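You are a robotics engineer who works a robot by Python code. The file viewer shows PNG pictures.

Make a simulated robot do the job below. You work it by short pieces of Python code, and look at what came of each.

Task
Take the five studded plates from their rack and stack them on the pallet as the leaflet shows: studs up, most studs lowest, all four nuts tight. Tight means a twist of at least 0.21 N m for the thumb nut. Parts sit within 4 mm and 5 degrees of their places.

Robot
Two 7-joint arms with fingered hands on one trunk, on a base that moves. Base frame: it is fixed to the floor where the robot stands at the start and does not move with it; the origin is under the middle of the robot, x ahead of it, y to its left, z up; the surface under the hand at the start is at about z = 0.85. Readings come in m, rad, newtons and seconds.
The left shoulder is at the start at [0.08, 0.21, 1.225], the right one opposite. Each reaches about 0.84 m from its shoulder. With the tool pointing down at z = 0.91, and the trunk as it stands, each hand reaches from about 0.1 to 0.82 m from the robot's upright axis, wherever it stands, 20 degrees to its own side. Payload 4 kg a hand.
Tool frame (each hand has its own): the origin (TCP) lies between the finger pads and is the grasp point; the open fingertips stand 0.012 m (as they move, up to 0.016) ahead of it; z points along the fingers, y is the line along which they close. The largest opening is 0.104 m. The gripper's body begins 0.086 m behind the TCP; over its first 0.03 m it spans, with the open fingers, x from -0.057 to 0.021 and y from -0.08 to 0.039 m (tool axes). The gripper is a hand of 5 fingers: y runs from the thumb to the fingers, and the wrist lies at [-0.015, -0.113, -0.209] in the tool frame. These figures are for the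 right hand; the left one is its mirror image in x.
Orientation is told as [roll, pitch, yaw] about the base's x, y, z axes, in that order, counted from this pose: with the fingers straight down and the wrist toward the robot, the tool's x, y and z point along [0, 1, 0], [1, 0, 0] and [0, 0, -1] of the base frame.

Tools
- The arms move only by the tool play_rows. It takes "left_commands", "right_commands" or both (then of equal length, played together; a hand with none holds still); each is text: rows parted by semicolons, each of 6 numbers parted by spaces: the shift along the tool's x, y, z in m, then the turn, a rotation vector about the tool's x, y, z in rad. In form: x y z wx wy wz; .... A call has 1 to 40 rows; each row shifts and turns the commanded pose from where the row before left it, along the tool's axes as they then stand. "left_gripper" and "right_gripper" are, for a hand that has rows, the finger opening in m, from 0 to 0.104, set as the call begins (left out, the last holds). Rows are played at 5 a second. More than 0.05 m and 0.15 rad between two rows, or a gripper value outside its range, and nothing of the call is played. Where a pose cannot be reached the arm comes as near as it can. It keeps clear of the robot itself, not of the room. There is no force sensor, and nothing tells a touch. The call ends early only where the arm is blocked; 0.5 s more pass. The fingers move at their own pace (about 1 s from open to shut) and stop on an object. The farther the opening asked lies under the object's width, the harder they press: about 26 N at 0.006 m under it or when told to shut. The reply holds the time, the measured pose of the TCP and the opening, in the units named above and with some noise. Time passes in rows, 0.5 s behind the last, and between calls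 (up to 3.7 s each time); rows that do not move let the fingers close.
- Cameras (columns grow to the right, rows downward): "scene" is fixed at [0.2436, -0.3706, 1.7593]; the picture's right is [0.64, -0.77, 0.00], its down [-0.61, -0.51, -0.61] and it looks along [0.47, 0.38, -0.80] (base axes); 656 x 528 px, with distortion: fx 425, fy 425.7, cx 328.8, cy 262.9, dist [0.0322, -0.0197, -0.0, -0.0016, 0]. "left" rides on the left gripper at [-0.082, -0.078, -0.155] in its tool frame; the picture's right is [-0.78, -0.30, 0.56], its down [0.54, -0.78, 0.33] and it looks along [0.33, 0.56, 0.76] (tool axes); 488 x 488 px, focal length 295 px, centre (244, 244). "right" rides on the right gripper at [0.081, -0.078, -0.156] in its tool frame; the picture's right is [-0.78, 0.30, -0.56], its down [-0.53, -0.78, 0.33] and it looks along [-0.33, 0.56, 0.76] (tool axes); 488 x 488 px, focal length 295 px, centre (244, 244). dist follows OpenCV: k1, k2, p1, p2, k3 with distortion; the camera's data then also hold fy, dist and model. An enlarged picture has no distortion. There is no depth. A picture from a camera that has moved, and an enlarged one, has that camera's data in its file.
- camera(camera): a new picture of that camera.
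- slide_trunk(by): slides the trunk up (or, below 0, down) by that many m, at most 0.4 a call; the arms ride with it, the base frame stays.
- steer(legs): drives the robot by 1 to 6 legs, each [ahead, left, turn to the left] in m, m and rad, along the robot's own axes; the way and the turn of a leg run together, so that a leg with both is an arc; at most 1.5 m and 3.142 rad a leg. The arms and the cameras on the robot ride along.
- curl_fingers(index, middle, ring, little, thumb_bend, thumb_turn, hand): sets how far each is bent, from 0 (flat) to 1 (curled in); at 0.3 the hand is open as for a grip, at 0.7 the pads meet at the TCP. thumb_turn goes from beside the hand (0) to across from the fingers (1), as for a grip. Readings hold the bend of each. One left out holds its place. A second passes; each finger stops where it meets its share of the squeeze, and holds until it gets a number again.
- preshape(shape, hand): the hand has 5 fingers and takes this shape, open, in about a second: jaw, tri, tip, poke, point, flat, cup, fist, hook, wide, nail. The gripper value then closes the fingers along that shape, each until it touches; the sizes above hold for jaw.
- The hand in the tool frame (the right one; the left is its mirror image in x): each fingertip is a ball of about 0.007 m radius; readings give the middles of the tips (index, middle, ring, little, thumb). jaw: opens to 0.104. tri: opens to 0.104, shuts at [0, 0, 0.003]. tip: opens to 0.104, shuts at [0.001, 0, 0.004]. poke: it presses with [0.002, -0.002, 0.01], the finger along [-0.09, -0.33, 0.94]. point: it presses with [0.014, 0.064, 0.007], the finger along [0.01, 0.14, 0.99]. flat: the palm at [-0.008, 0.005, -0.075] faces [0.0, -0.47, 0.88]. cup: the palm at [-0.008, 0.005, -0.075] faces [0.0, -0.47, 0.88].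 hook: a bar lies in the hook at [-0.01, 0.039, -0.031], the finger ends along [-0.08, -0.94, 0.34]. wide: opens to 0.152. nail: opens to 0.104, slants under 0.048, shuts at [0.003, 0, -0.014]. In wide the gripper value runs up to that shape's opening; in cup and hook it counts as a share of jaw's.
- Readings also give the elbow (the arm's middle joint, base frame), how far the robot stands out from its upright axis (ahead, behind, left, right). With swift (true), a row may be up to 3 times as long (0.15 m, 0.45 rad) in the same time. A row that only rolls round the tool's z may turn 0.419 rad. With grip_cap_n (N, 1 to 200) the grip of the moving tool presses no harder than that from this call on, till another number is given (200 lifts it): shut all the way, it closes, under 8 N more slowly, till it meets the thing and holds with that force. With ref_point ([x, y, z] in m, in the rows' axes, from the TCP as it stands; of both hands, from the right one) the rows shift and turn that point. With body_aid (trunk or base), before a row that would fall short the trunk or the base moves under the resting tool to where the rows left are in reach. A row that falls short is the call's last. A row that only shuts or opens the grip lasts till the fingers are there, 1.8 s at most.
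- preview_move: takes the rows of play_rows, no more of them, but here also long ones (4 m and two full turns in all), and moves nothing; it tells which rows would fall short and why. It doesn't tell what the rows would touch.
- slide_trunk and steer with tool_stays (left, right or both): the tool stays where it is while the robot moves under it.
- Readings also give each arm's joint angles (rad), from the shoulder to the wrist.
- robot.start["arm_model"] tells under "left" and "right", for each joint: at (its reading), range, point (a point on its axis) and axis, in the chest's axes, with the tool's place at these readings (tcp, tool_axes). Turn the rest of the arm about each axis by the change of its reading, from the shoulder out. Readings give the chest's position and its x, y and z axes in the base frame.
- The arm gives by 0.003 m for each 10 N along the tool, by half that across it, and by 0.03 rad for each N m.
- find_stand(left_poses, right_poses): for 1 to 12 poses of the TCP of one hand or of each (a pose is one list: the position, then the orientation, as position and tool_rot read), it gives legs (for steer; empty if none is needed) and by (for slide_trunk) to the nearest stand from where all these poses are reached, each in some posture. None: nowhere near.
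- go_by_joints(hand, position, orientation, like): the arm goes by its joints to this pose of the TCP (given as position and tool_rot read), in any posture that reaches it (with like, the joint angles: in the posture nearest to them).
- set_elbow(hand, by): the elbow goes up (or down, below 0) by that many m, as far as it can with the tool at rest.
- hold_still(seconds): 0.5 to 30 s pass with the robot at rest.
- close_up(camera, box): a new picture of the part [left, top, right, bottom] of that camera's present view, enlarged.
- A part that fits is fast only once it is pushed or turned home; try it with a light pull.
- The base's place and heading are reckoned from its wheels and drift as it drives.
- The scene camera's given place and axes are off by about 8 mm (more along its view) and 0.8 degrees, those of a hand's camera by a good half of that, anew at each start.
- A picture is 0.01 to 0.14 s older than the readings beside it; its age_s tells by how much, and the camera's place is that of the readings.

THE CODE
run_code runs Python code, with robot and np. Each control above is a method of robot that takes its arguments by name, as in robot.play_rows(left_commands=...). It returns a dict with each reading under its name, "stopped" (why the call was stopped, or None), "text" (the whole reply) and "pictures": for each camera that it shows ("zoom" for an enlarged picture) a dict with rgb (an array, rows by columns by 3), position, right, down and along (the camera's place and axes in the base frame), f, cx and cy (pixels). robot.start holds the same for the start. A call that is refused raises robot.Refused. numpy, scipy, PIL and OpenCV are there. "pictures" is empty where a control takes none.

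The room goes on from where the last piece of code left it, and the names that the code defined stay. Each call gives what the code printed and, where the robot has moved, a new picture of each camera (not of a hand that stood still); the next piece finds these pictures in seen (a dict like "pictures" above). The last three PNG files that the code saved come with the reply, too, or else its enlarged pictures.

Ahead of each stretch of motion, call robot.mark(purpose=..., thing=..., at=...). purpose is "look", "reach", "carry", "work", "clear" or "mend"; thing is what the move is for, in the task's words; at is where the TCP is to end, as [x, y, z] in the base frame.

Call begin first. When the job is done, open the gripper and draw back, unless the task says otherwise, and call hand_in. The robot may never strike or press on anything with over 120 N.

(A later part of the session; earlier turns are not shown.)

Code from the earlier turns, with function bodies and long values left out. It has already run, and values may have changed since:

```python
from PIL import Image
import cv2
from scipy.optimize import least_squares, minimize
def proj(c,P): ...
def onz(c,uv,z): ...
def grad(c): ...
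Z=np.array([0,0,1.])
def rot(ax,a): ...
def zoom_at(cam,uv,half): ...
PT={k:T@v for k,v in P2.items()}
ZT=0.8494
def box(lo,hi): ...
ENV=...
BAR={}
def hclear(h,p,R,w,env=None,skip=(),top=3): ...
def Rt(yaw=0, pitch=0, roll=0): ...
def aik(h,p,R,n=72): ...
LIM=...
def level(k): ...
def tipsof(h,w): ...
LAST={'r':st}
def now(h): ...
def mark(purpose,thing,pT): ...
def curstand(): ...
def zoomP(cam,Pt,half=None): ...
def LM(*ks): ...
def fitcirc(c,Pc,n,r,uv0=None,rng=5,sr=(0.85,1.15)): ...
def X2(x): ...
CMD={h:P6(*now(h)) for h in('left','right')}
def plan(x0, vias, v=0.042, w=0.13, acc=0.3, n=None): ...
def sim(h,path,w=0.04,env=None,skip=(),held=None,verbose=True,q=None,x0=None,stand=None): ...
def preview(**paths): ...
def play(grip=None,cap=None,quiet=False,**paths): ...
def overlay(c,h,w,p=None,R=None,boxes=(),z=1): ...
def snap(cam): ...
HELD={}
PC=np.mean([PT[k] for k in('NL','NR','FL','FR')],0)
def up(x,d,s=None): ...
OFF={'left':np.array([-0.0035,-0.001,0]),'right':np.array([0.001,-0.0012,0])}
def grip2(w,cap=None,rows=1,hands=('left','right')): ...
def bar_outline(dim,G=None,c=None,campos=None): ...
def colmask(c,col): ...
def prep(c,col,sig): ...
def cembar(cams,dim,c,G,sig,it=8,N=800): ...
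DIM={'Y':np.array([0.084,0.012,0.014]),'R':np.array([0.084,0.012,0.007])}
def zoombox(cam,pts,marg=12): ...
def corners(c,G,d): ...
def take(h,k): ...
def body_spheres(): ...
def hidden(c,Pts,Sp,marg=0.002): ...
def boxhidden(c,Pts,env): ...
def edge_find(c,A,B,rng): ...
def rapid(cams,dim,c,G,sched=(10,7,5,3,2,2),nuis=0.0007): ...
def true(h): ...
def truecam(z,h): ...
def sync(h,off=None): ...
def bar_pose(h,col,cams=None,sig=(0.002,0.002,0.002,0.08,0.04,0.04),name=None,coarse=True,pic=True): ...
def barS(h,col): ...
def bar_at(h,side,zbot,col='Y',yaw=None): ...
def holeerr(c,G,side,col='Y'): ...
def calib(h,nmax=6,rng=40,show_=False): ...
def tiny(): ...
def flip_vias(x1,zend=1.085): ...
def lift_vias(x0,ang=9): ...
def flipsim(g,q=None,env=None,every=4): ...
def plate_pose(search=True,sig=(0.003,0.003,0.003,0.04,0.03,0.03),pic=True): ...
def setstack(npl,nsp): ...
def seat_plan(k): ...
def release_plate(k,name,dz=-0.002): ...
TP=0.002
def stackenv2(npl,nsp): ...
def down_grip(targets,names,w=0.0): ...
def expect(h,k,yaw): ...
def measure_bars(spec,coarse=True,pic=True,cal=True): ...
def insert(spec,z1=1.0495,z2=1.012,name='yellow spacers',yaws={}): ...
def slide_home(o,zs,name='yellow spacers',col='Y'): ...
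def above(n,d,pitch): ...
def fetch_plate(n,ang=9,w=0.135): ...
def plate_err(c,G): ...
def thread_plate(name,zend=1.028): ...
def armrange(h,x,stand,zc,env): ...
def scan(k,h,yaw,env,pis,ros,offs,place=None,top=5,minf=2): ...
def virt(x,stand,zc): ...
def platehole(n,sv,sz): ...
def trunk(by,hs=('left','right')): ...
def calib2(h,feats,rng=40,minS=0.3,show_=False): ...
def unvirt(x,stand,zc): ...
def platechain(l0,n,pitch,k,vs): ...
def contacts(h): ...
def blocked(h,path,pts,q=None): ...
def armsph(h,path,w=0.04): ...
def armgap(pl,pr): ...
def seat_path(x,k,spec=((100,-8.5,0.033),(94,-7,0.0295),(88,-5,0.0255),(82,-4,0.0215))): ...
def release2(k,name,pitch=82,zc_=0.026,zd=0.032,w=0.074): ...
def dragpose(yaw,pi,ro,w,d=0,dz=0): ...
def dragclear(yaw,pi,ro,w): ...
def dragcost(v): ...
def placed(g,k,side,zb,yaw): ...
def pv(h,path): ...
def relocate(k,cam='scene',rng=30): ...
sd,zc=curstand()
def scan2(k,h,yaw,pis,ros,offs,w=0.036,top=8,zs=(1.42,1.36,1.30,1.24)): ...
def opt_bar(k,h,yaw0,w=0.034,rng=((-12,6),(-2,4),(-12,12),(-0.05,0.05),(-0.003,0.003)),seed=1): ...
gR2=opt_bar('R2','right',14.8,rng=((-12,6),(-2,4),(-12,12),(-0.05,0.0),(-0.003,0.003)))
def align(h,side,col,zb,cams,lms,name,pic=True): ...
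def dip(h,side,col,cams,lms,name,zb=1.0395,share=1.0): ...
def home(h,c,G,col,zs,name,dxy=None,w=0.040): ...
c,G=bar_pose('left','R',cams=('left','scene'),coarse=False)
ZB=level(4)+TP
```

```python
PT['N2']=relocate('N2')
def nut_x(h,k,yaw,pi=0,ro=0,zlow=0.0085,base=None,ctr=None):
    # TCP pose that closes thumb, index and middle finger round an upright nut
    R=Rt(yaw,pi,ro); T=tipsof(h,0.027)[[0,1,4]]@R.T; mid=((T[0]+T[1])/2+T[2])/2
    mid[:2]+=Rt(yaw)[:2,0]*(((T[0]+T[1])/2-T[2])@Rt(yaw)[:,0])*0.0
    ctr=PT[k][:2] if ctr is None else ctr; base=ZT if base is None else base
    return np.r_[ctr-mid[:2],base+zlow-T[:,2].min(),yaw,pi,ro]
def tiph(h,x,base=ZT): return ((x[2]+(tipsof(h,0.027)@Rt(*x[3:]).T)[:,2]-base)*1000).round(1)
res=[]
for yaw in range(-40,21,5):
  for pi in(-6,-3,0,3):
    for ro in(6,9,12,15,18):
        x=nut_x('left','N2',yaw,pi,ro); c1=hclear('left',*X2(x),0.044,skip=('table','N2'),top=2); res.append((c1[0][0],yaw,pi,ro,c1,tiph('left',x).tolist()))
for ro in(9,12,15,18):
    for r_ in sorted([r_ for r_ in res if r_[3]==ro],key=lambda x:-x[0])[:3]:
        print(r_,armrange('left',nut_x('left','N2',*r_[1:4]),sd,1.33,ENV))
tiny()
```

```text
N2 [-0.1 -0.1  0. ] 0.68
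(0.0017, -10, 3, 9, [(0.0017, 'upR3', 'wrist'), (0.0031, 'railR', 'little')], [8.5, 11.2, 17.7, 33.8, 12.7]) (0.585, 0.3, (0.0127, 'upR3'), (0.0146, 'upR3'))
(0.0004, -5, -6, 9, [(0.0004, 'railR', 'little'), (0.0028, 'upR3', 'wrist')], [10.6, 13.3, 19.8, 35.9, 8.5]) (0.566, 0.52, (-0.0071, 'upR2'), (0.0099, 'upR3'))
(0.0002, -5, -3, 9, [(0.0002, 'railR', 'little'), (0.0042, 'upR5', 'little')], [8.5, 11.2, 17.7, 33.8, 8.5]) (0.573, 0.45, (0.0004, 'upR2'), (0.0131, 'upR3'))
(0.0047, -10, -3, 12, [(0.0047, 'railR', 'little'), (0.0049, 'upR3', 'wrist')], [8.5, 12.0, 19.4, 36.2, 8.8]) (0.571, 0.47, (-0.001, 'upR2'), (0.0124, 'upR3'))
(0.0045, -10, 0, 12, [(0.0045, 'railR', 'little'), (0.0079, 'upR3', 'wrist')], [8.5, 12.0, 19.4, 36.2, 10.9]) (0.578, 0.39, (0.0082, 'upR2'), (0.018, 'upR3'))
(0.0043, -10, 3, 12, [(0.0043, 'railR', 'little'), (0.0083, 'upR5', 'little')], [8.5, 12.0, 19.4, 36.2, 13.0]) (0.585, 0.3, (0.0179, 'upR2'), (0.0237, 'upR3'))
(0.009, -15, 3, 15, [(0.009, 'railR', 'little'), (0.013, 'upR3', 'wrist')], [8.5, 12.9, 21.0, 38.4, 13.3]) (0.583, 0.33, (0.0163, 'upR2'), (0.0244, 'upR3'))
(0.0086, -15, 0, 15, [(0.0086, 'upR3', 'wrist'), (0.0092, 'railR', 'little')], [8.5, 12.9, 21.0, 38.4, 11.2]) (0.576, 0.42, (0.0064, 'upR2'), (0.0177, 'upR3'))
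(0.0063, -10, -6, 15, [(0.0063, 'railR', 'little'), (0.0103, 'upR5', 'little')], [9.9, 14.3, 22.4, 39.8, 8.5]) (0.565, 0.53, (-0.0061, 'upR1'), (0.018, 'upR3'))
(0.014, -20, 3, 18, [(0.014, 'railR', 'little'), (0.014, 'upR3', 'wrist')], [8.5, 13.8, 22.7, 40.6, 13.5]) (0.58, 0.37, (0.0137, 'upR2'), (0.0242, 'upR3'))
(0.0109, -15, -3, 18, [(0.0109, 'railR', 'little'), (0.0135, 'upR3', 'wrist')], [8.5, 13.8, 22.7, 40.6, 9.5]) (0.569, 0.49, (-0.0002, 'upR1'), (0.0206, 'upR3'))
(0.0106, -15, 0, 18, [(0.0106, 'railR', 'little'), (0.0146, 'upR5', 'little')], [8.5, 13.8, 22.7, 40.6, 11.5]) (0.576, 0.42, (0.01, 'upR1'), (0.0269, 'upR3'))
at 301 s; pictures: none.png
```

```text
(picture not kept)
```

```python
gN2=nut_x('left','N2',-15,1,15.5); print(gN2,tiph('left',gN2),hclear('left',*X2(gN2),0.043,skip=('table',),top=4))
zc2=1.335; DZ=curstand()[1]-zc2; sync('left'); sync('right'); xl=CMD['left']; xr=CMD['right']
pl=plan(xl,[up(xl,0.025,0.5),np.r_[xl[:3]+[0.03,0.003,0.055],xl[3]+6,1,-1],[0.81,0.315,1.085,-52,1,7],[0.94,0.355,1.05,-20,1,14],up(gN2,DZ+0.025,0.6)])
pr=plan(xr,[[0.80,-0.05,1.04,11,0,9],up(gR2,DZ+0.024,0.6)],n=len(pl))
ql=sim('left',pl,0.043); qr=sim('right',pr,0.036); print(min(armgap(pl,pr)))
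for h,g,q,w in(('left',gN2,ql,0.043),('right',gR2,qr,0.035)):
    for dz in(0.08,0.04): 
        x=up(g,0.025+dz); sim(h,[x+1e-5],w,q=q,x0=x,stand=(sd,zc2+dz))
    sim(h,plan(up(g,0.025),[g]),w,q=q,x0=up(g,0.025),stand=(sd,zc2),skip=('table',))
preview(left=list(pl)+[up(gN2,DZ)],right=list(pr)+[up(gR2,DZ)]); tiny()
```

```text
[  0.962    0.3687   0.8637 -15.       1.      15.5   ] [ 8.5 13.  21.3 38.8 11.9] [(0.0037, 'N2', 'index'), (0.0092, 'railR', 'little'), (0.0116, 'upR3', 'wrist'), (0.0132, 'upR5', 'little')]
left 17 rows; ikerr 0.0002 margins [1.08, 1.03, 0.96, 0.49, 1.7, 0.04, 0.9] 
  q [-0.19, 1.07, 1.4, 0.52, -1.16, -0.55, -0.45] elbow [0.56 0.31 1.3 ] 
   [(0.0059, 'barL', 'thumb', 1), (0.0096, 'pl4', 'middle', 1), (0.0132, 'upR5', 'little', 17), (0.0175, 'sp3L', 'thumb', 1)]
right 17 rows; ikerr 0.0002 margins [1.21, 1.22, 1.81, 0.43, 1.89, 0.93, 2.47] 
  q [0.04, 0.95, -0.71, 0.46, 0.98, -0.74, -0.34] elbow [ 0.45 -0.04  1.26] 
   [(0.0562, 'pl4', 'thumb', 13), (0.0674, 'pl3', 'thumb', 14), (0.0767, 'leaflet', 'ring', 17), (0.0769, 'sp3R', 'thumb', 13)]
0.176
left 1 rows; ikerr 0.0 margins [1.67, 1.09, 1.17, 0.49, 1.7, 1.46, 2.55] 
  q [-0.19, 1.07, 1.4, 0.52, -1.16, -0.55, -0.45] elbow [0.56 0.31 1.27] 
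   [(0.0132, 'upR5', 'little', 1), (0.0262, 'upR4', 'palm', 1), (0.0526, 'upR3', 'wrist', 1), (0.0777, 'railR', 'thumb', 1)]
left 1 rows; ikerr 0.0 margins [1.67, 1.09, 1.17, 0.49, 1.7, 1.46, 2.55] 
  q [-0.19, 1.07, 1.4, 0.52, -1.16, -0.55, -0.45] elbow [0.56 0.31 1.23] 
   [(0.0132, 'upR5', 'little', 1), (0.018, 'upR4', 'palm', 1), (0.0326, 'upR3', 'wrist', 1), (0.0446, 'railR', 'thumb', 1)]
left 3 rows; ikerr 0.0002 margins [1.69, 1.1, 1.17, 0.36, 1.63, 1.47, 2.57] 
  q [-0.13, 1.04, 1.36, 0.4, -1.23, -0.49, -0.34] elbow [0.57 0.33 1.18] 
   [(0.0037, 'N2', 'index', 2), (0.0092, 'railR', 'little', 3), (0.0116, 'upR3', 'wrist', 3), (0.0132, 'upR5', 'little', 1)]
right 1 rows; ikerr 0.0 margins [1.83, 1.22, 1.85, 0.43, 1.89, 1.26, 2.67] 
  q [0.04, 0.95, -0.71, 0.47, 0.97, -0.74, -0.33] elbow [ 0.45 -0.04  1.23] 
   [(0.0618, 'pl4', 'thumb', 1), (0.0631, 'leaflet', 'ring', 1), (0.0651, 'pl3', 'thumb', 1), (0.0702, 'pl2', 'thumb', 1)]
right 1 rows; ikerr 0.0 margins [1.83, 1.22, 1.85, 0.43, 1.89, 1.26, 2.67] 
  q [0.04, 0.95, -0.71, 0.47, 0.97, -0.74, -0.33] elbow [ 0.45 -0.04  1.19] 
   [(0.0431, 'leaflet', 'ring', 1), (0.0477, 'pl4', 'wrist', 1), (0.0533, 'R2', 'middle', 1), (0.054, 'postFR', 'wrist', 1)]
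right 3 rows; ikerr 0.0001 margins [1.84, 1.2, 1.86, 0.29, 1.82, 1.28, 2.55] 
  q [-0.02, 0.96, -0.67, 0.33, 1.05, -0.67, -0.45] elbow [ 0.46 -0.03  1.15] 
   [(0.0043, 'R2', 'thumb', 3), (0.0107, 'leaflet', 'ring', 3), (0.0108, 'pl4', 'cam', 3), (0.0237, 'pl3', 'wrist', 3)]
preview: every row is in reach
at 301 s; pictures: scene, none.png
```

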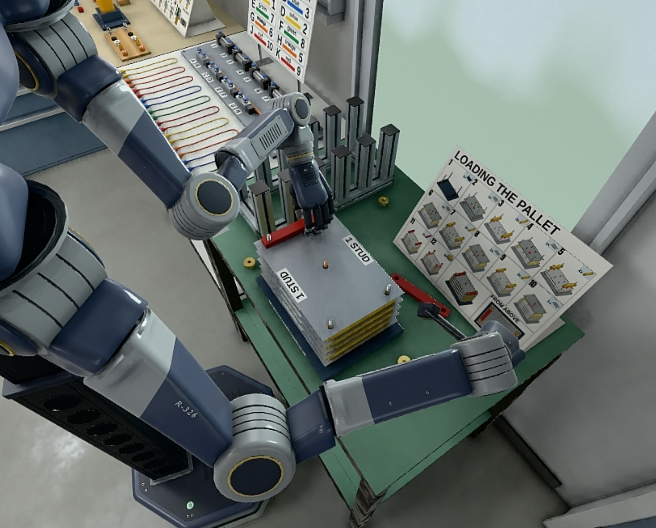

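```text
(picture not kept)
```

```python
zc2=1.328; DZ=curstand()[1]-zc2
pl=plan(xl,[up(xl,0.025,0.5),np.r_[xl[:3]+[0.03,0.003,0.055],xl[3]+6,1,-1],[0.81,0.315,1.085,-52,1,7],[0.94,0.353,1.055,-20,1,14],up(gN2,DZ+0.027,0.6)+[0,-0.002,0,0,0,0,0]])
pr=plan(xr,[[0.80,-0.05,1.045,11,0,9],up(gR2,DZ+0.026,0.6)],n=len(pl))
mark('reach','red bar and thumb nut',gR2); play(left=pl,right=pr,grip={'left':0.046,'right':0.036})
trunk(zc2-curstand()[1])
calib2('left',LM('N2'),minS=0.4); calib2('right',LM('R2a','R2b'),minS=0.45,show_=True)
print(true('left')[0],gN2,true('right')[0],gR2)
```

```text
["left joints allow a turn about the tool's z of: [0.698, -0.175]", "right joints allow a turn about the tool's z of: [1.222, -0.349]"]
left t 305.2 [0.961  0.3675 1.0032] [-15.18   1.07  15.24] w 0.0438 q [-0.23, 1.08, 1.42, 0.59, -1.11, -0.57, -0.53] elbow [0.56 0.3  1.3 ]
   err mm [-1.   0.8 -3.4] deg [-0.24  0.13 -0.16]
right t 305.2 [0.845  0.0456 1.0048] [11.56 -0.23 11.12] w 0.0354 q [0.07, 0.92, -0.7, 0.55, 0.92, -0.78, -0.3] elbow [ 0.44 -0.05  1.25]
   err mm [ 0.2 -0.8 -1.1] deg [-0.01 -0.24  0.22]
trunk 1.4452 -> 1.3272
left t 307.2 [0.962  0.3688 0.8862] [-15.26   0.95  15.18] w 0.0438 q [-0.23, 1.08, 1.43, 0.59, -1.11, -0.57, -0.53] elbow [0.56 0.3  1.18]
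right t 307.2 [0.8441 0.0458 0.8894] [11.56 -0.23 11.  ] w 0.0354 q [0.08, 0.92, -0.73, 0.56, 0.94, -0.78, -0.28] elbow [ 0.45 -0.05  1.13]
left off [1.9 1.8 0.4] [ 0. -0. -0.] {'N2': 0.0}
right off [1.7 0.7 0.1] [ 0.   -0.   -0.01] {'R2a': 0.0}
[0.9639 0.3707 0.8866] [  0.962    0.3687   0.8637 -15.       1.      15.5   ] [0.8458 0.0464 0.8895] [ 0.8448  0.0464  0.864  11.2998  0.0037 11.168 ]
at 307 s; pictures: scene, right, left, sh.png
```

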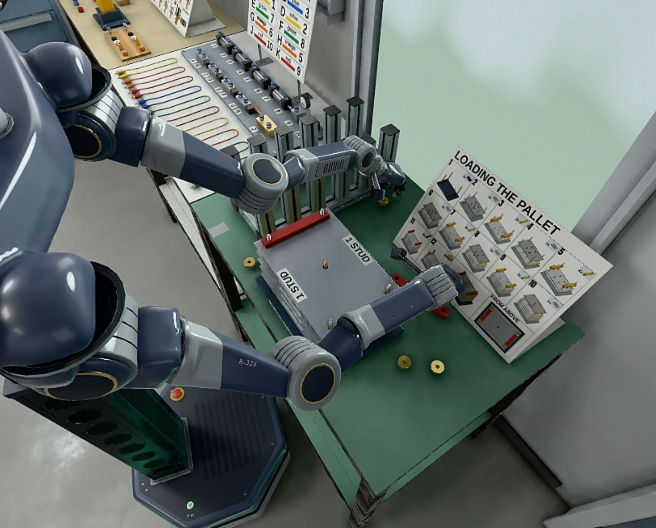

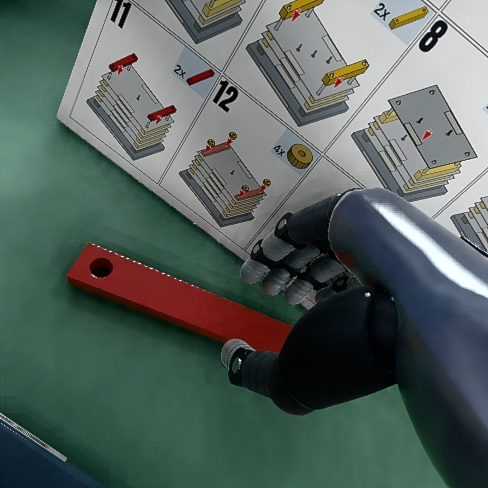

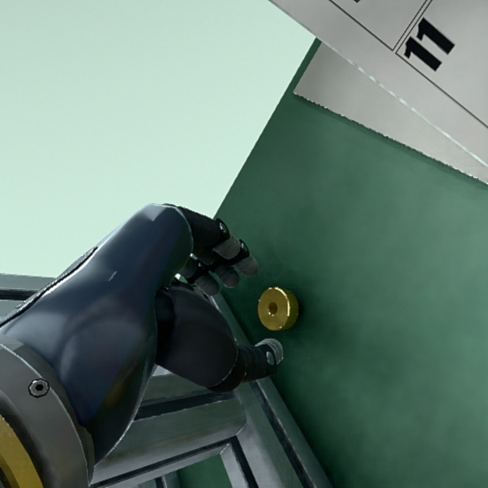

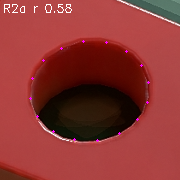

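```python
z=zoomP('scene',true('left')[0],half=44); im=overlay(z,'left',0,*true('left'),z=2); Image.fromarray(im[230:830,350:950]).save('c1.png')
z=truecam(zoomP('left',PT['N2'],half=60),'left'); Image.fromarray(overlay(z,'left',0,*true('left'),z=1.4)).save('c2.png')
```

```text
at 307 s; pictures: c1.png, c2.png
```

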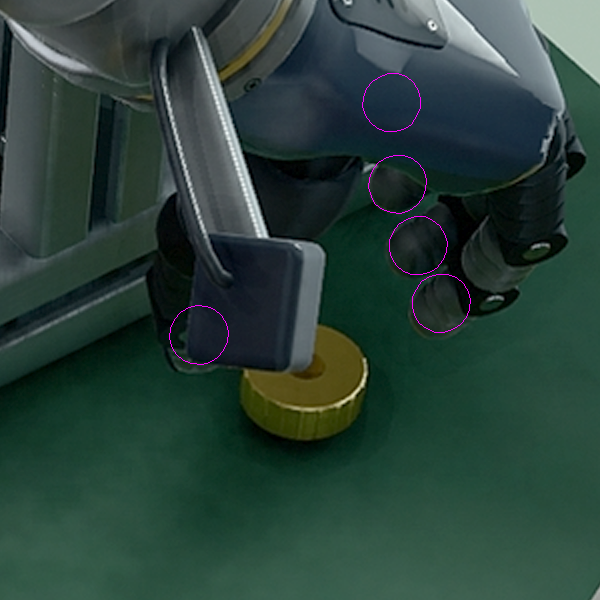

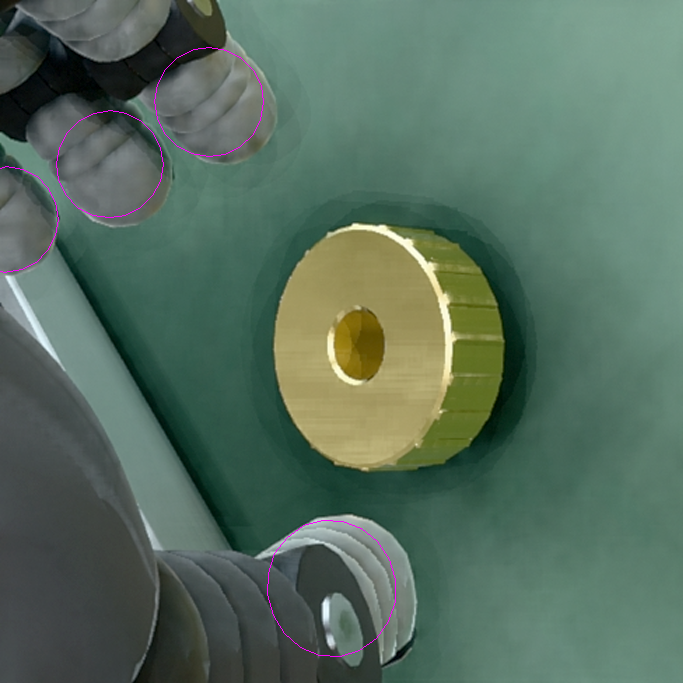

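```python
down_grip({'right':up(gR2,-0.0008),'left':up(gN2,-0.0003)},'red bar and thumb nut')
expect('right','R2',0)
p,R=true('right'); Gb=BAR['R2'][1]; Gb=Gb if Gb[:,0]@R[:,0]>0 else Gb@np.diag([-1,-1,1]); HELD['right']=(R.T@(BAR['R2'][0]-p),R.T@rot(Z,np.radians(-5))@Gb)
c,G=bar_pose('right','R',cams=('right','scene'),coarse=True,sig=(0.003,0.002,0.001,0.03,0.02,0.08)); contacts('right')
z=truecam(zoomP('left',PT['N2'],half=60),'left'); Image.fromarray(overlay(z,'left',0,*true('left'),z=1.4)).save('c2.png')
```

```text
["left joints allow a turn about the tool's z of: [0.524, 0.0]", "right joints allow a turn about the tool's z of: [1.047, -0.175]"]
right t 310.0 [0.8435 0.045  0.8645] [11.15  0.12 11.12] w 0.016 q [0.02, 0.93, -0.69, 0.43, 0.99, -0.71, -0.37] elbow [ 0.45 -0.04  1.13]
   tips [[0.006, 0.0161, 0.0041], [-0.0111, 0.0149, 0.0035], [-0.0288, 0.0145, 0.0], [-0.0421, 0.0104, -0.0137], [0.0011, -0.0177, 0.0026]]
left t 310.0 [0.9603 0.3674 0.8651] [-14.6    0.83  15.18] w 0.0198 q [-0.19, 1.05, 1.39, 0.5, -1.16, -0.52, -0.42] elbow [0.56 0.31 1.18]
   tips [[-0.0076, 0.0192, 0.0038], [0.0124, 0.0197, 0.0036], [0.0271, 0.0126, -0.0001], [0.0419, 0.0148, -0.0118], [0.0011, -0.0164, 0.0015]]
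right bar [0.842  0.0662 0.8569] ypr [96.78  0.6   2.02] in hand [19.   0.8 11.6] [  1.5  -11.63   4.57] {'n': [73, 29], 'med': 0.21, 'out': 1, 'sd': [0.61, 0.45, 1.24, 0.54, 0.76, 0.36]} ex [[1.1, -0.5, 0.3], [-0.0, 0.0, -0.0]]
index [-13.  -16.2   5.2]
middle [-29.9 -16.4   2.3]
ring [-47.9 -17.3   2.2]
little [-64.  -14.1  12.8]
thumb [-20.7  17.1   4.6]
[0.63, 0.64, 0.65, 0.7, 0.62, 1.0]
at 310 s; pictures: scene, right, left, bright.png, c2.png
```

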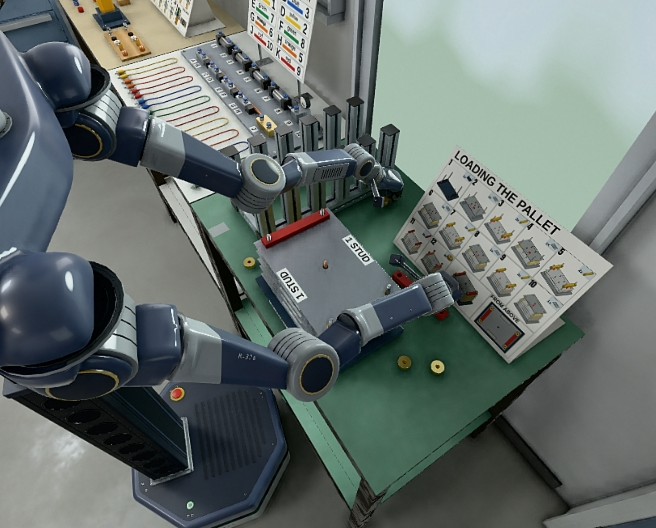

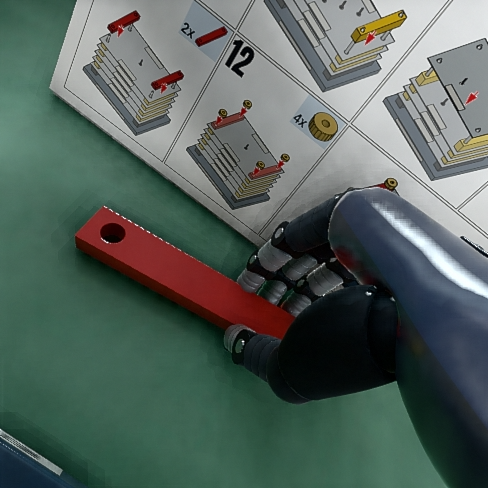

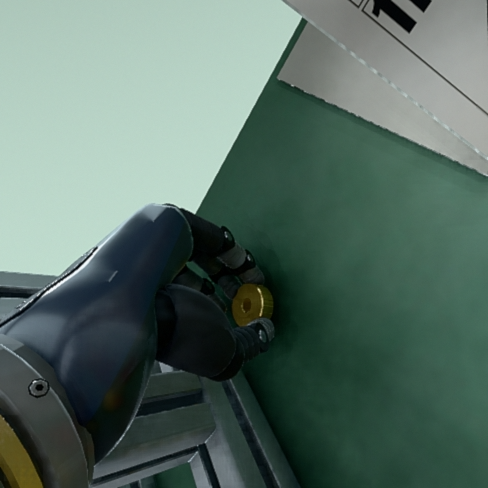

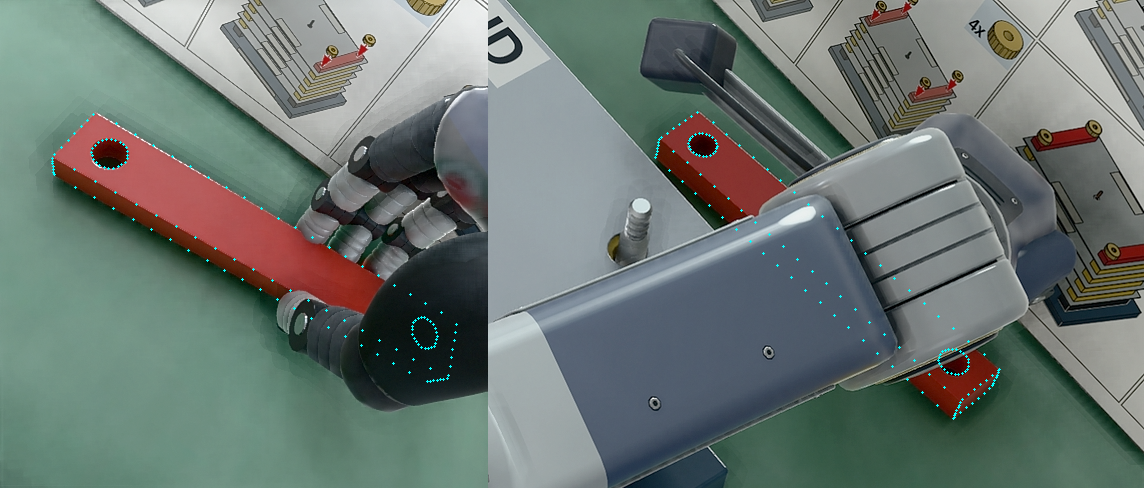

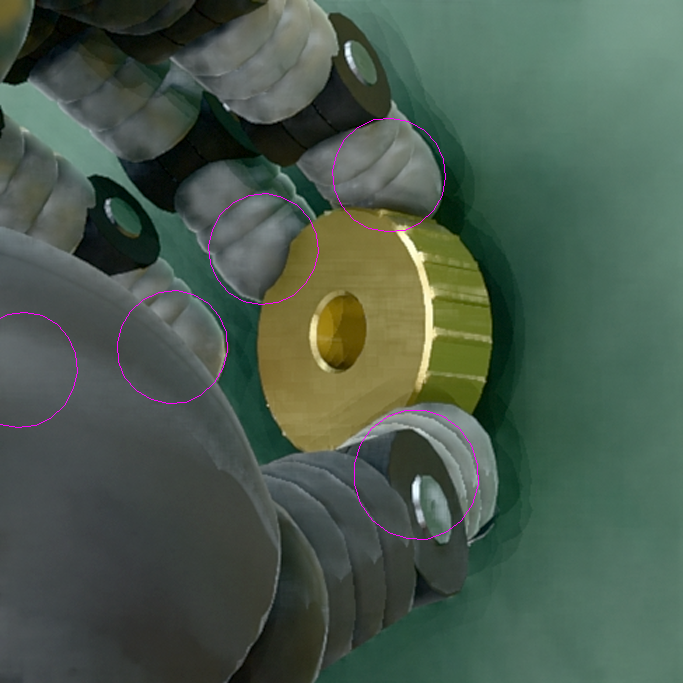

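```python
hr=bar_at('right','R',1.058,'R'); mark('carry','red bar',hr)
trunk(1.448-curstand()[1])
c,G=bar_pose('right','R',cams=('right','scene'),coarse=True); contacts('right')
z=truecam(zoomP('left',true('left')[0],half=50),'left'); Image.fromarray(overlay(z,'left',0,*true('left'),z=1.4)).save('c2.png')
```

```text
trunk 1.3285 -> 1.4479
left t 312.0 [0.9607 0.367  0.981 ] [-14.8    1.13  15.64] w 0.0194 q [-0.19, 1.05, 1.4, 0.5, -1.18, -0.51, -0.42] elbow [0.56 0.31 1.29]
right t 312.0 [0.8438 0.0465 0.981 ] [10.86  0.47 11.12] w 0.0151 q [0.03, 0.93, -0.7, 0.43, 0.99, -0.71, -0.36] elbow [ 0.45 -0.04  1.26]
right bar [0.8429 0.0676 0.9697] ypr [98.26 -1.07  0.9 ] in hand [18.   1.4 15.2] [  0.16 -10.02   2.7 ] {'n': [71, 69], 'med': 0.24, 'out': 7, 'sd': [0.56, 0.38, 0.89, 0.52, 0.25, 0.15]} ex [[0.3, -1.1, -0.6], [-0.0, 0.0, 0.0]]
index [-12.9 -14.5   9.3]
middle [-30.  -14.8   6.5]
ring [-48.  -15.3   6.9]
little [-63.4 -13.3  16.6]
thumb [-20.6  18.3   8.3]
[0.64, 0.64, 0.65, 0.69, 0.62, 1.0]
at 312 s; pictures: scene, right, left, bright.png, c2.png
```

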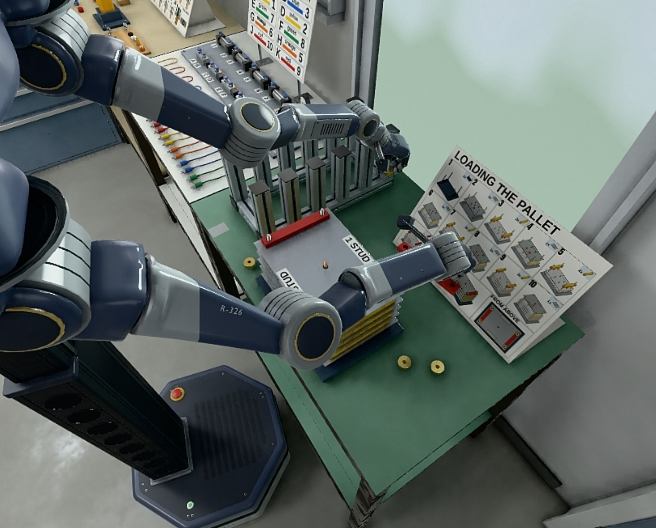

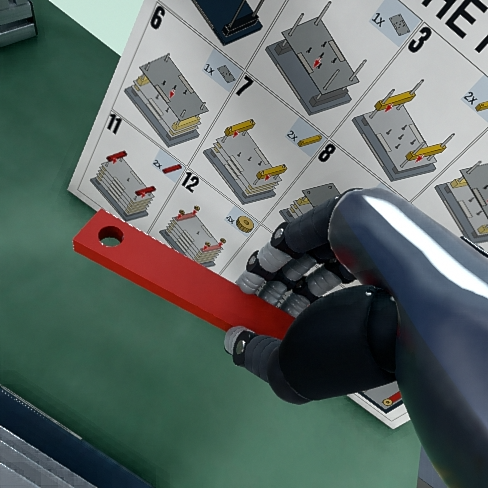

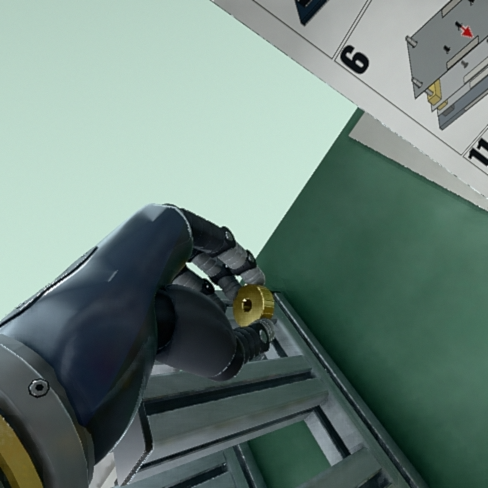

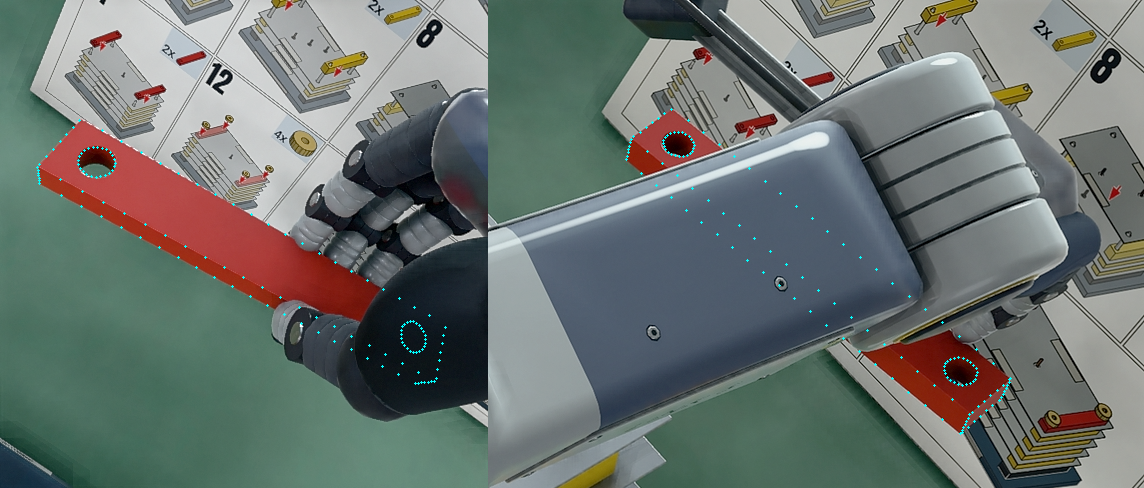

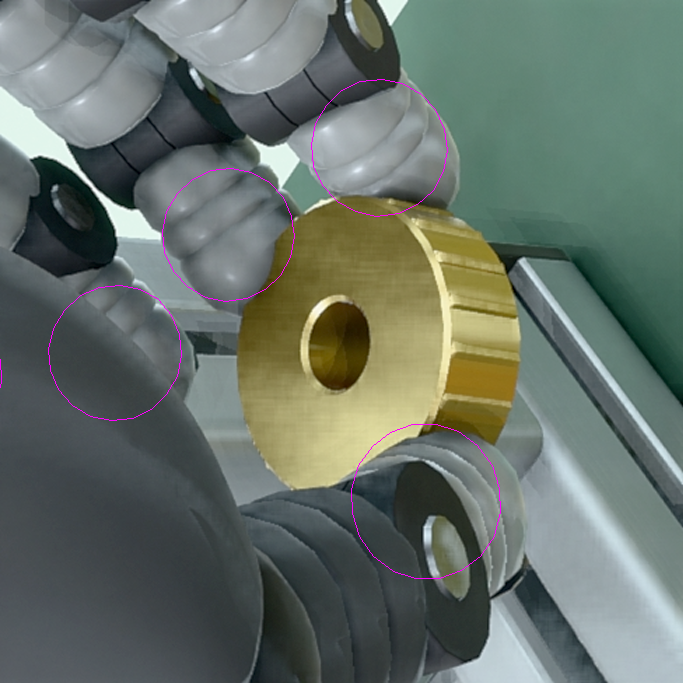

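```python
def yawrange(h,post,zc_,stand=None,z_=1.052,pi=0,ro=0):
    sd=curstand()[0] if stand is None else stand; Rb=rot(Z,np.radians(sd[2])); o=np.array([sd[0],sd[1],zc_]); out=[]
    for yaw in range(-210,241,15):
        p,R=X2(np.r_[PT[post][:2],z_,yaw,pi,ro]); Q,E_=aik(h,Rb.T@(p-o),Rb.T@R,24)
        if len(Q): Q=Q[(Q[:,5]<0)&(Q[:,1]>-1.1)]
        mg=np.minimum(Q-LIM[:,0],LIM[:,1]-Q).min(1).max() if len(Q) else -1
        out.append(f'{yaw}:{mg:.2f}' if mg>0 else f'{yaw}:-')
    print(h,post,' '.join(out))
for h,post in(('left','FL'),('left','NL'),('right','FR'),('right','NR'),('right','FL'),('right','NL'),('left','NR')): yawrange(h,post,1.448)
```

```text
left FL -210:0.28 -195:0.32 -180:0.43 -165:0.47 -150:0.58 -135:0.69 -120:0.75 -105:0.85 -90:0.88 -75:0.80 -60:0.77 -45:0.76 -30:0.76 -15:0.75 0:0.72 15:0.64 30:0.57 45:0.60 60:0.67 75:0.72 90:0.69 105:0.59 120:0.47 135:0.43 150:0.28 165:0.32 180:0.43 195:0.47 210:0.58 225:0.69 240:0.75
left NL -210:0.48 -195:0.47 -180:0.58 -165:0.59 -150:0.65 -135:0.74 -120:0.71 -105:0.60 -90:0.50 -75:0.54 -60:0.47 -45:0.41 -30:0.39 -15:0.40 0:0.44 15:0.50 30:0.56 45:0.51 60:0.37 75:0.38 90:0.39 105:0.49 120:0.47 135:0.50 150:0.48 165:0.47 180:0.58 195:0.59 210:0.65 225:0.74 240:0.71
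right FR -210:- -195:- -180:- -165:- -150:0.05 -135:0.36 -120:0.49 -105:0.67 -90:0.79 -75:0.73 -60:0.70 -45:0.77 -30:0.78 -15:0.84 0:0.93 15:1.04 30:1.09 45:1.04 60:0.99 75:0.91 90:0.78 105:0.60 120:0.38 135:0.09 150:- 165:- 180:- 195:- 210:0.05 225:0.36 240:0.49
right NR -210:0.50 -195:0.48 -180:0.41 -165:0.42 -150:0.53 -135:0.55 -120:0.59 -105:0.50 -90:0.41 -75:0.43 -60:0.59 -45:0.66 -30:0.59 -15:0.56 0:0.55 15:0.59 30:0.59 45:0.64 60:0.72 75:0.82 90:0.81 105:0.69 120:0.67 135:0.60 150:0.50 165:0.48 180:0.41 195:0.42 210:0.53 225:0.55 240:0.59
right FL -210:- -195:- -180:- -165:- -150:- -135:- -120:- -105:- -90:- -75:0.21 -60:0.55 -45:0.59 -30:0.63 -15:0.70 0:0.81 15:0.94 30:1.08 45:1.11 60:1.07 75:0.92 90:0.74 105:0.49 120:0.09 135:- 150:- 165:- 180:- 195:- 210:- 225:- 240:-
right NL -210:0.63 -195:0.54 -180:0.45 -165:0.33 -150:0.24 -135:0.22 -120:0.35 -105:0.42 -90:0.31 -75:0.27 -60:0.32 -45:0.39 -30:0.48 -15:0.51 0:0.57 15:0.69 30:0.83 45:0.85 60:0.90 75:0.99 90:0.95 105:0.94 120:0.89 135:0.75 150:0.63 165:0.54 180:0.45 195:0.33 210:0.24 225:0.22 240:0.35
left NR -210:0.09 -195:0.30 -180:0.51 -165:0.67 -150:0.79 -135:0.89 -120:1.03 -105:1.00 -90:1.04 -75:1.01 -60:0.92 -45:0.79 -30:0.69 -15:0.59 0:0.50 15:0.50 30:0.40 45:0.39 60:0.51 75:0.39 90:0.28 105:0.06 120:- 135:- 150:0.09 165:0.30 180:0.51 195:0.67 210:0.79 225:0.89 240:1.03
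at 312 s; pictures: none, as the robot has not moved
```

```python
NUT={}; HN=0.0158
def nut_edges(c,n,campos):
    d=campos-c; dl=d-n*(d@n); dl/=np.linalg.norm(dl); e2=np.cross(n,dl); A=[];B=[];K=[]
    def ring(z,r,a0,a1,N,k):
        for t in np.radians(np.linspace(a0,a1,N)):
            u=np.cos(t)*dl+np.sin(t)*e2; v=-np.sin(t)*dl+np.cos(t)*e2; A.append(c+n*z+u*r); B.append(c+n*z+u*r+v*0.001); K.append(k)
    ring(0,0.0148,100,260,26,0); ring(-0.0002,0.0148,-85,85,22,1); ring(-HN+0.0003,0.015,-80,80,24,2); ring(0,0.0046,0,345,24,3)
    return np.array(A),np.array(B),np.array(K)
def nut_fit(zs,c,n,sched=(14,10,7,5,3,3),mask=True,fixn=False,prior=None):
    Sp=body_spheres(); c=np.array(c,float); n=np.array(n,float); ex=np.zeros((len(zs),3))
    for rng in sched:
        obs=[]
        for z,e in zip(zs,ex):
            A,B,K=nut_edges(c+e,n,z['position']); sc=z['f']/np.linalg.norm(c-z['position'])/9000
            q,nn,ok=edge_find(z,A,B,max(2,rng*min(1,sc*1.3)))
            if mask: ok&=~hidden(z,A+(z['position']-A)/np.linalg.norm(z['position']-A,axis=1)[:,None]*0.006,Sp,-0.0005)
            obs.append((q,nn,ok))
        a=np.cross(n,[0.3,0.9,0.1]); a/=np.linalg.norm(a); b=np.cross(n,a)
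        def un(x): m_=n+a*x[3]+b*x[4]; return c+x[:3],m_/np.linalg.norm(m_),x[5:].reshape(-1,3)
        def res(x):
            c_,n_,ex_=un(x); r=[]
            for z,(q,nn,ok),e in zip(zs,obs,ex_):
                A,B,K=nut_edges(c_+e,n_,z['position']); r.append(((proj(z,A)-q)*nn).sum(1)[ok]); r.append(e/(0.0001 if z['cam']=='scene' else 0.0005))
            r.append(x[3:5]/(1e-5 if fixn else 0.1))
            if prior is not None: r.append((c_-prior[0])/prior[1])
            return np.concatenate(r)
        s=least_squares(res,np.r_[np.zeros(5),ex.ravel()],loss='soft_l1',f_scale=1.0,x_scale=np.r_[[1e-3]*3,[0.02]*2,[1e-3]*ex.size]); c,n,ex=un(s.x)
    ims=[]
    for z,e,(q,nn,ok) in zip(zs,ex,obs):
        A,B,K=nut_edges(c+e,n,z['position']); uv=proj(z,A); ctr=proj(z,c-n*0.006); hf=np.abs(uv-ctr).max()*1.5; zz=200/hf
        M=np.array([[zz,0,200-zz*ctr[0]],[0,zz,200-zz*ctr[1]]]); im=cv2.warpAffine((255*(z['rgb']/255.)**0.8).astype(np.uint8),M,(400,400),flags=cv2.INTER_CUBIC)
        for p_,o_ in zip(uv@M[:,:2].T+M[:,2],ok): cv2.circle(im,(int(round(p_[0])),int(round(p_[1]))),1,(255,0,255) if o_ else (0,255,255),-1)
        ims.append(im)
    return c,n,np.hstack(ims),[int(o[2].sum()) for o in obs]
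def nut_pose(h,cams=None,pic='n1.png',**kw):
    p,R=true(h); c0,n0=NUT[h]; c,n=p+R@c0,R@n0; zs=[]
    for cam in cams or (h,):
        z=zoomP(cam,c-n*0.006,half=41 if cam!='scene' else 44)
        if z is not None: zs.append(z if cam=='scene' else truecam(z,cam))
    c,n,im,cnt=nut_fit(zs,c,n,**kw); NUT[h]=(R.T@(c-p),R.T@n)
    if pic: Image.fromarray(im).save(pic)
    print(h,'nut top',c.round(4),'tilt',np.degrees(n[:2]).round(1),'in hand',(NUT[h][0]*1000).round(1),np.degrees(NUT[h][1][:2]).round(1),cnt); return c,n
p,R=X2(gN2); NUT['left']=(R.T@(PT['N2']-p),R.T@np.array([0,0,1.]))
print(NUT['left'])
for i in range(2): nut_pose('left',sched=(25,18,12,7,5,3,3) if i==0 else (7,5,3,3))
```

```text
(array([ 0.0024, -0.0001, -0.0008]), array([ 0.2672, -0.0168, -0.9635]))
left nut top [0.9684 0.3757 0.975 ] tilt [ 0.9 -6.7] in hand [6.1 4.  8.3] [9.3 1.5] [62]
left nut top [0.9686 0.3758 0.9748] tilt [ 1.1 -6.6] in hand [6.2 4.1 8.5] [9.4 1.6] [61]
at 312 s; pictures: n1.png
```

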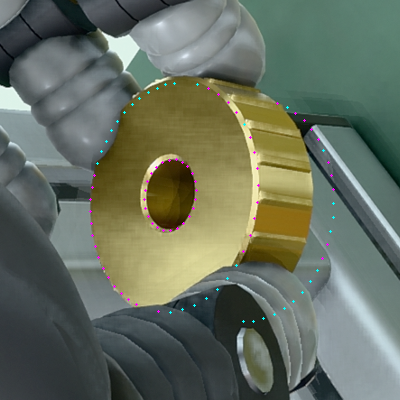

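```python
ims=[]
for k in('N3','N4','N1'):
    z=zoomP('scene',PT[k]); uv,r_,pts,s=fitcirc(z,PT[k],Z,0.015,rng=6,sr=(0.88,1.05)); uv2,r2,pts2,s2=fitcirc(z,PT[k],Z,0.0046,rng=4,sr=(0.7,1.2))
    c=onz(z,uv,PT[k][2]); d=z['position']-c; d[2]=0; d/=np.linalg.norm(d); gx,gy=grad(z)
    prof=[]
    for hh in np.arange(0.006,0.018,0.001):
        Pp=np.array([c+rot(Z,t)@d*r_-[0,0,hh] for t in np.linspace(-0.9,0.9,15)]); q=proj(z,Pp).astype(np.float32)
        prof.append(float(np.linalg.norm(cv2.remap(gy,q[:,0:1],q[:,1:2],cv2.INTER_LINEAR),axis=2).mean()))
    print(k,round(r_,5),round(r2,5),(c-PT[k]).round(4),np.round(prof,2))
    M=np.array([[4,0,200-4*uv[0]],[0,4,170-4*uv[1]]]); ims.append(cv2.warpAffine(z['rgb'],M,(400,400),flags=cv2.INTER_CUBIC))
z=zoomP('right',np.array([0.93,0.07,0.90]),half=41)
Image.fromarray((255*(np.hstack(ims)/255.)**0.7).astype(np.uint8)).save('c1.png')
z=zoom_at('right',(243,222),41); Image.fromarray(z['rgb']).save('c2.png')
```

```text
N3 0.01484 0.00446 [ 0.0002 -0.0002  0.    ] [0.04 0.05 0.11 0.18 0.21 0.14 0.09 0.08 0.07 0.07 0.06 0.05]
N4 0.01482 0.00452 [0.0001 0.     0.    ] [0.03 0.03 0.07 0.15 0.23 0.19 0.1  0.07 0.06 0.06 0.06 0.05]
N1 0.0149 0.00438 [ 0.0001 -0.      0.    ] [0.03 0.03 0.08 0.21 0.33 0.19 0.09 0.09 0.11 0.12 0.12 0.11]
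at 312 s; pictures: c1.png, c2.png
```

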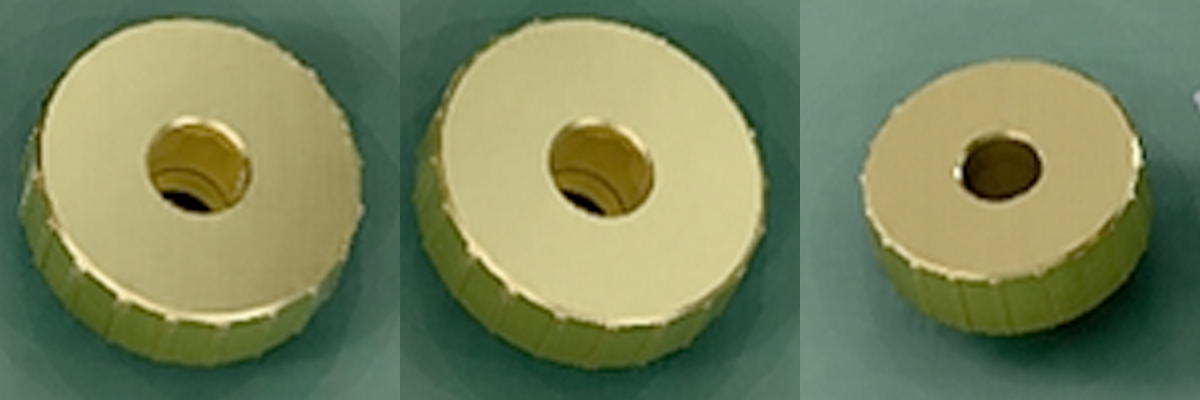

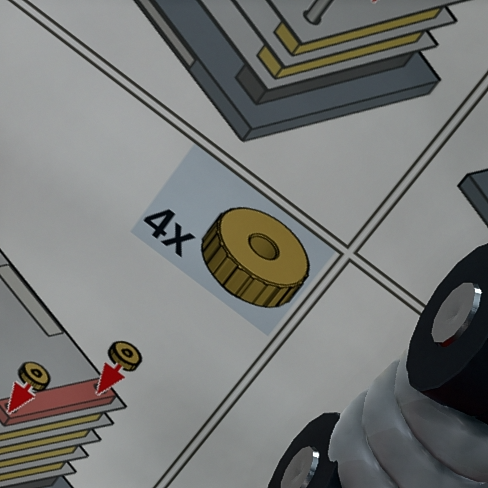

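```python
def nut_edges(c,n,campos):
    d=campos-c; dl=d-n*(d@n); dl/=np.linalg.norm(dl); e2=np.cross(n,dl); A=[];B=[];K=[]
    def ring(z,r,a0,a1,N,k):
        for t in np.radians(np.linspace(a0,a1,N)):
            u=np.cos(t)*dl+np.sin(t)*e2; v=-np.sin(t)*dl+np.cos(t)*e2; A.append(c+n*z+u*r); B.append(c+n*z+u*r+v*0.001); K.append(k)
    ring(-0.0002,0.0149,100,260,26,0); ring(-0.0005,0.015,-85,85,22,1); ring(-0.0096,0.0151,-80,80,24,2); ring(-0.0004,0.0041,110,250,10,3); ring(0,0.0046,-70,70,10,4)
    return np.array(A),np.array(B),np.array(K)
NUT['left']=(np.array([0.0024,0,0]),NUT['left'][1])
for i in range(2): nut_pose('left',sched=(25,18,12,7,5,3,3) if i==0 else (7,5,3,3))
print(LAST['r']['left_fingertips'])
```

```text
left nut top [0.9626 0.3698 0.9829] tilt [ 3.2 -3.1] in hand [ 1.4 -0.3 -1.2] [13.3  2.8] [78]
left nut top [0.9629 0.3701 0.9825] tilt [ 2.6 -3.3] in hand [ 1.6 -0.1 -0.7] [13.   2.3] [78]
[[-0.008, 0.0188, 0.0039], [0.0119, 0.0195, 0.0036], [0.0271, 0.0126, -0.0001], [0.0419, 0.0148, -0.0118], [-0.0009, -0.017, 0.0017]]
at 312 s; pictures: n1.png
```

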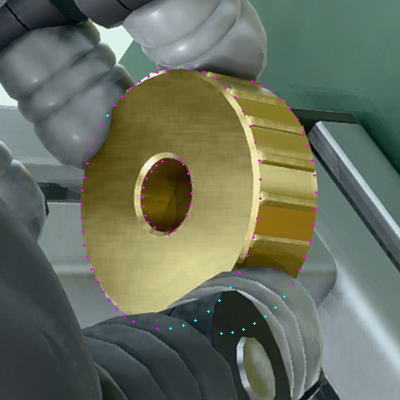

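```python
def nut_at(h,post,ztop,yaw,dxy=(0,0)):
    c0,n0=NUT[h]; s=least_squares(lambda a:(Rt(0,a[0],a[1])@n0)[:2],np.zeros(2)); R=Rt(yaw,*s.x)
    return np.r_[np.r_[PT[post][:2]+dxy,ztop]-R@c0,yaw,s.x]
sync('left'); sync('right'); xl=CMD['left']; xr=CMD['right']
hr=bar_at('right','R',1.058,'R'); wl=nut_at('left','FL',1.046+HN+0.028,75); print(hr,wl)
pr=plan(xr,[np.r_[xr[0]-0.005,xr[1],1.04,xr[3]+8,0,11,0.7],[0.78,0.04,1.088,52,0,10.5],np.r_[up(hr,0.012)+[0.025,0,0,-6,0,0],0.7],np.r_[hr,0.3]],v=0.036,w=0.115)
pl=plan(xl,[np.r_[xl[0]-0.005,xl[1]-0.012,1.05,xl[3]+4,1,15,0.7],[0.84,0.32,1.105,25,wl[4],wl[5]],np.r_[wl,0.5]],n=len(pr),v=0.036,w=0.115)
sim('right',pr,0.022,held=barS('right','R')); sim('left',pl,0.027); print(min(armgap(pl,pr)))
stroke=[nut_at('left','FL',1.06,y_) for y_ in range(75,-136,-15)]
pv('left',list(pl[::3])+[wl]+stroke)
if preview(left=pl,right=pr):
    mark('carry','red bar',hr); play(left=pl,right=pr)
    calib2('right',LM('NL','FL','N3','R2b')if 0 else LM('NL','N3','N1'),rng=25,minS=0.3,show_=True)
    c,G=bar_pose('right','R',cams=('right','scene'),coarse=True); holeerr(c,G,'R','R')
```

```text
[ 0.6507  0.0409  1.0768 92.7381 -0.3976 10.0085] [ 0.7018  0.2914  1.0887 75.     -2.3153 13.1058]
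right 21 rows; ikerr 0.0002 margins [1.55, 1.13, 1.75, 0.34, 1.59, 0.26, 1.57] 
  q [0.32, 0.89, -0.82, 0.93, 1.26, -1.75, -1.43] elbow [ 0.41 -0.1   1.25] 
   [(0.0123, 'postFR', 'held', 21), (0.0124, 'postNR', 'held', 21), (0.0386, 'pl4', 'held', 21), (0.0406, 'sp3R', 'held', 21)]
left 26 rows; ikerr 0.0002 margins [0.88, 1.02, 1.13, 0.41, 1.08, 0.41, 1.63] 
  q [-0.99, 1.09, 1.43, 1.13, -1.78, -1.6, 1.37] elbow [0.4  0.19 1.31] 
   [(0.0116, 'upR5', 'little', 1), (0.0339, 'postFL', 'index', 26), (0.035, 'upR4', 'thumb', 1), (0.0443, 'barL', 'index', 26)]
0.101
25 every row is in reach
preview: every row is in reach
["left joints allow a turn about the tool's z of: [4.363, -1.396]", "right joints allow a turn about the tool's z of: [2.269, -1.047]"]
left t 318.0 [0.6979 0.2883 1.091 ] [74.74 -2.35 13.22] w 0.0194 q [-1.02, 1.08, 1.42, 1.17, -1.78, -1.61, 1.36] elbow [0.39 0.19 1.31]
   err mm [-3.9 -3.1  2.3] deg [ 0.07  0.1  -0.27]
right t 318.0 [0.6472 0.0363 1.0771] [93.21 -0.58  9.85] w 0.0149 q [0.34, 0.87, -0.81, 0.97, 1.25, -1.76, -1.43] elbow [ 0.4  -0.09  1.24]
   err mm [-3.5 -4.6  0.3] deg [ 0.19 -0.14  0.44]
right off [0.1 1.6 2.2] [ 0.16  0.2  -0.29] {'NL': 0.3, 'N3': 0.2}
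right bar [0.63   0.0368 1.0665] ypr [-179.17   -0.13    1.1 ] in hand [14.8 -0.4 15.6] [ 1.66 -9.9   2.14] {'n': [71, 11], 'med': 0.26, 'out': 4, 'sd': [0.31, 0.63, 1.42, 0.62, 1.01, 0.42]} ex [[-0.7, 1.3, 0.4], [0.0, -0.0, -0.0]]
R hole bottoms - post tips mm [-0.3 -5.7 13.5] [-0.4 -3.8 13.2]
at 318 s; pictures: scene, right, left, sh.png, bright.png
```

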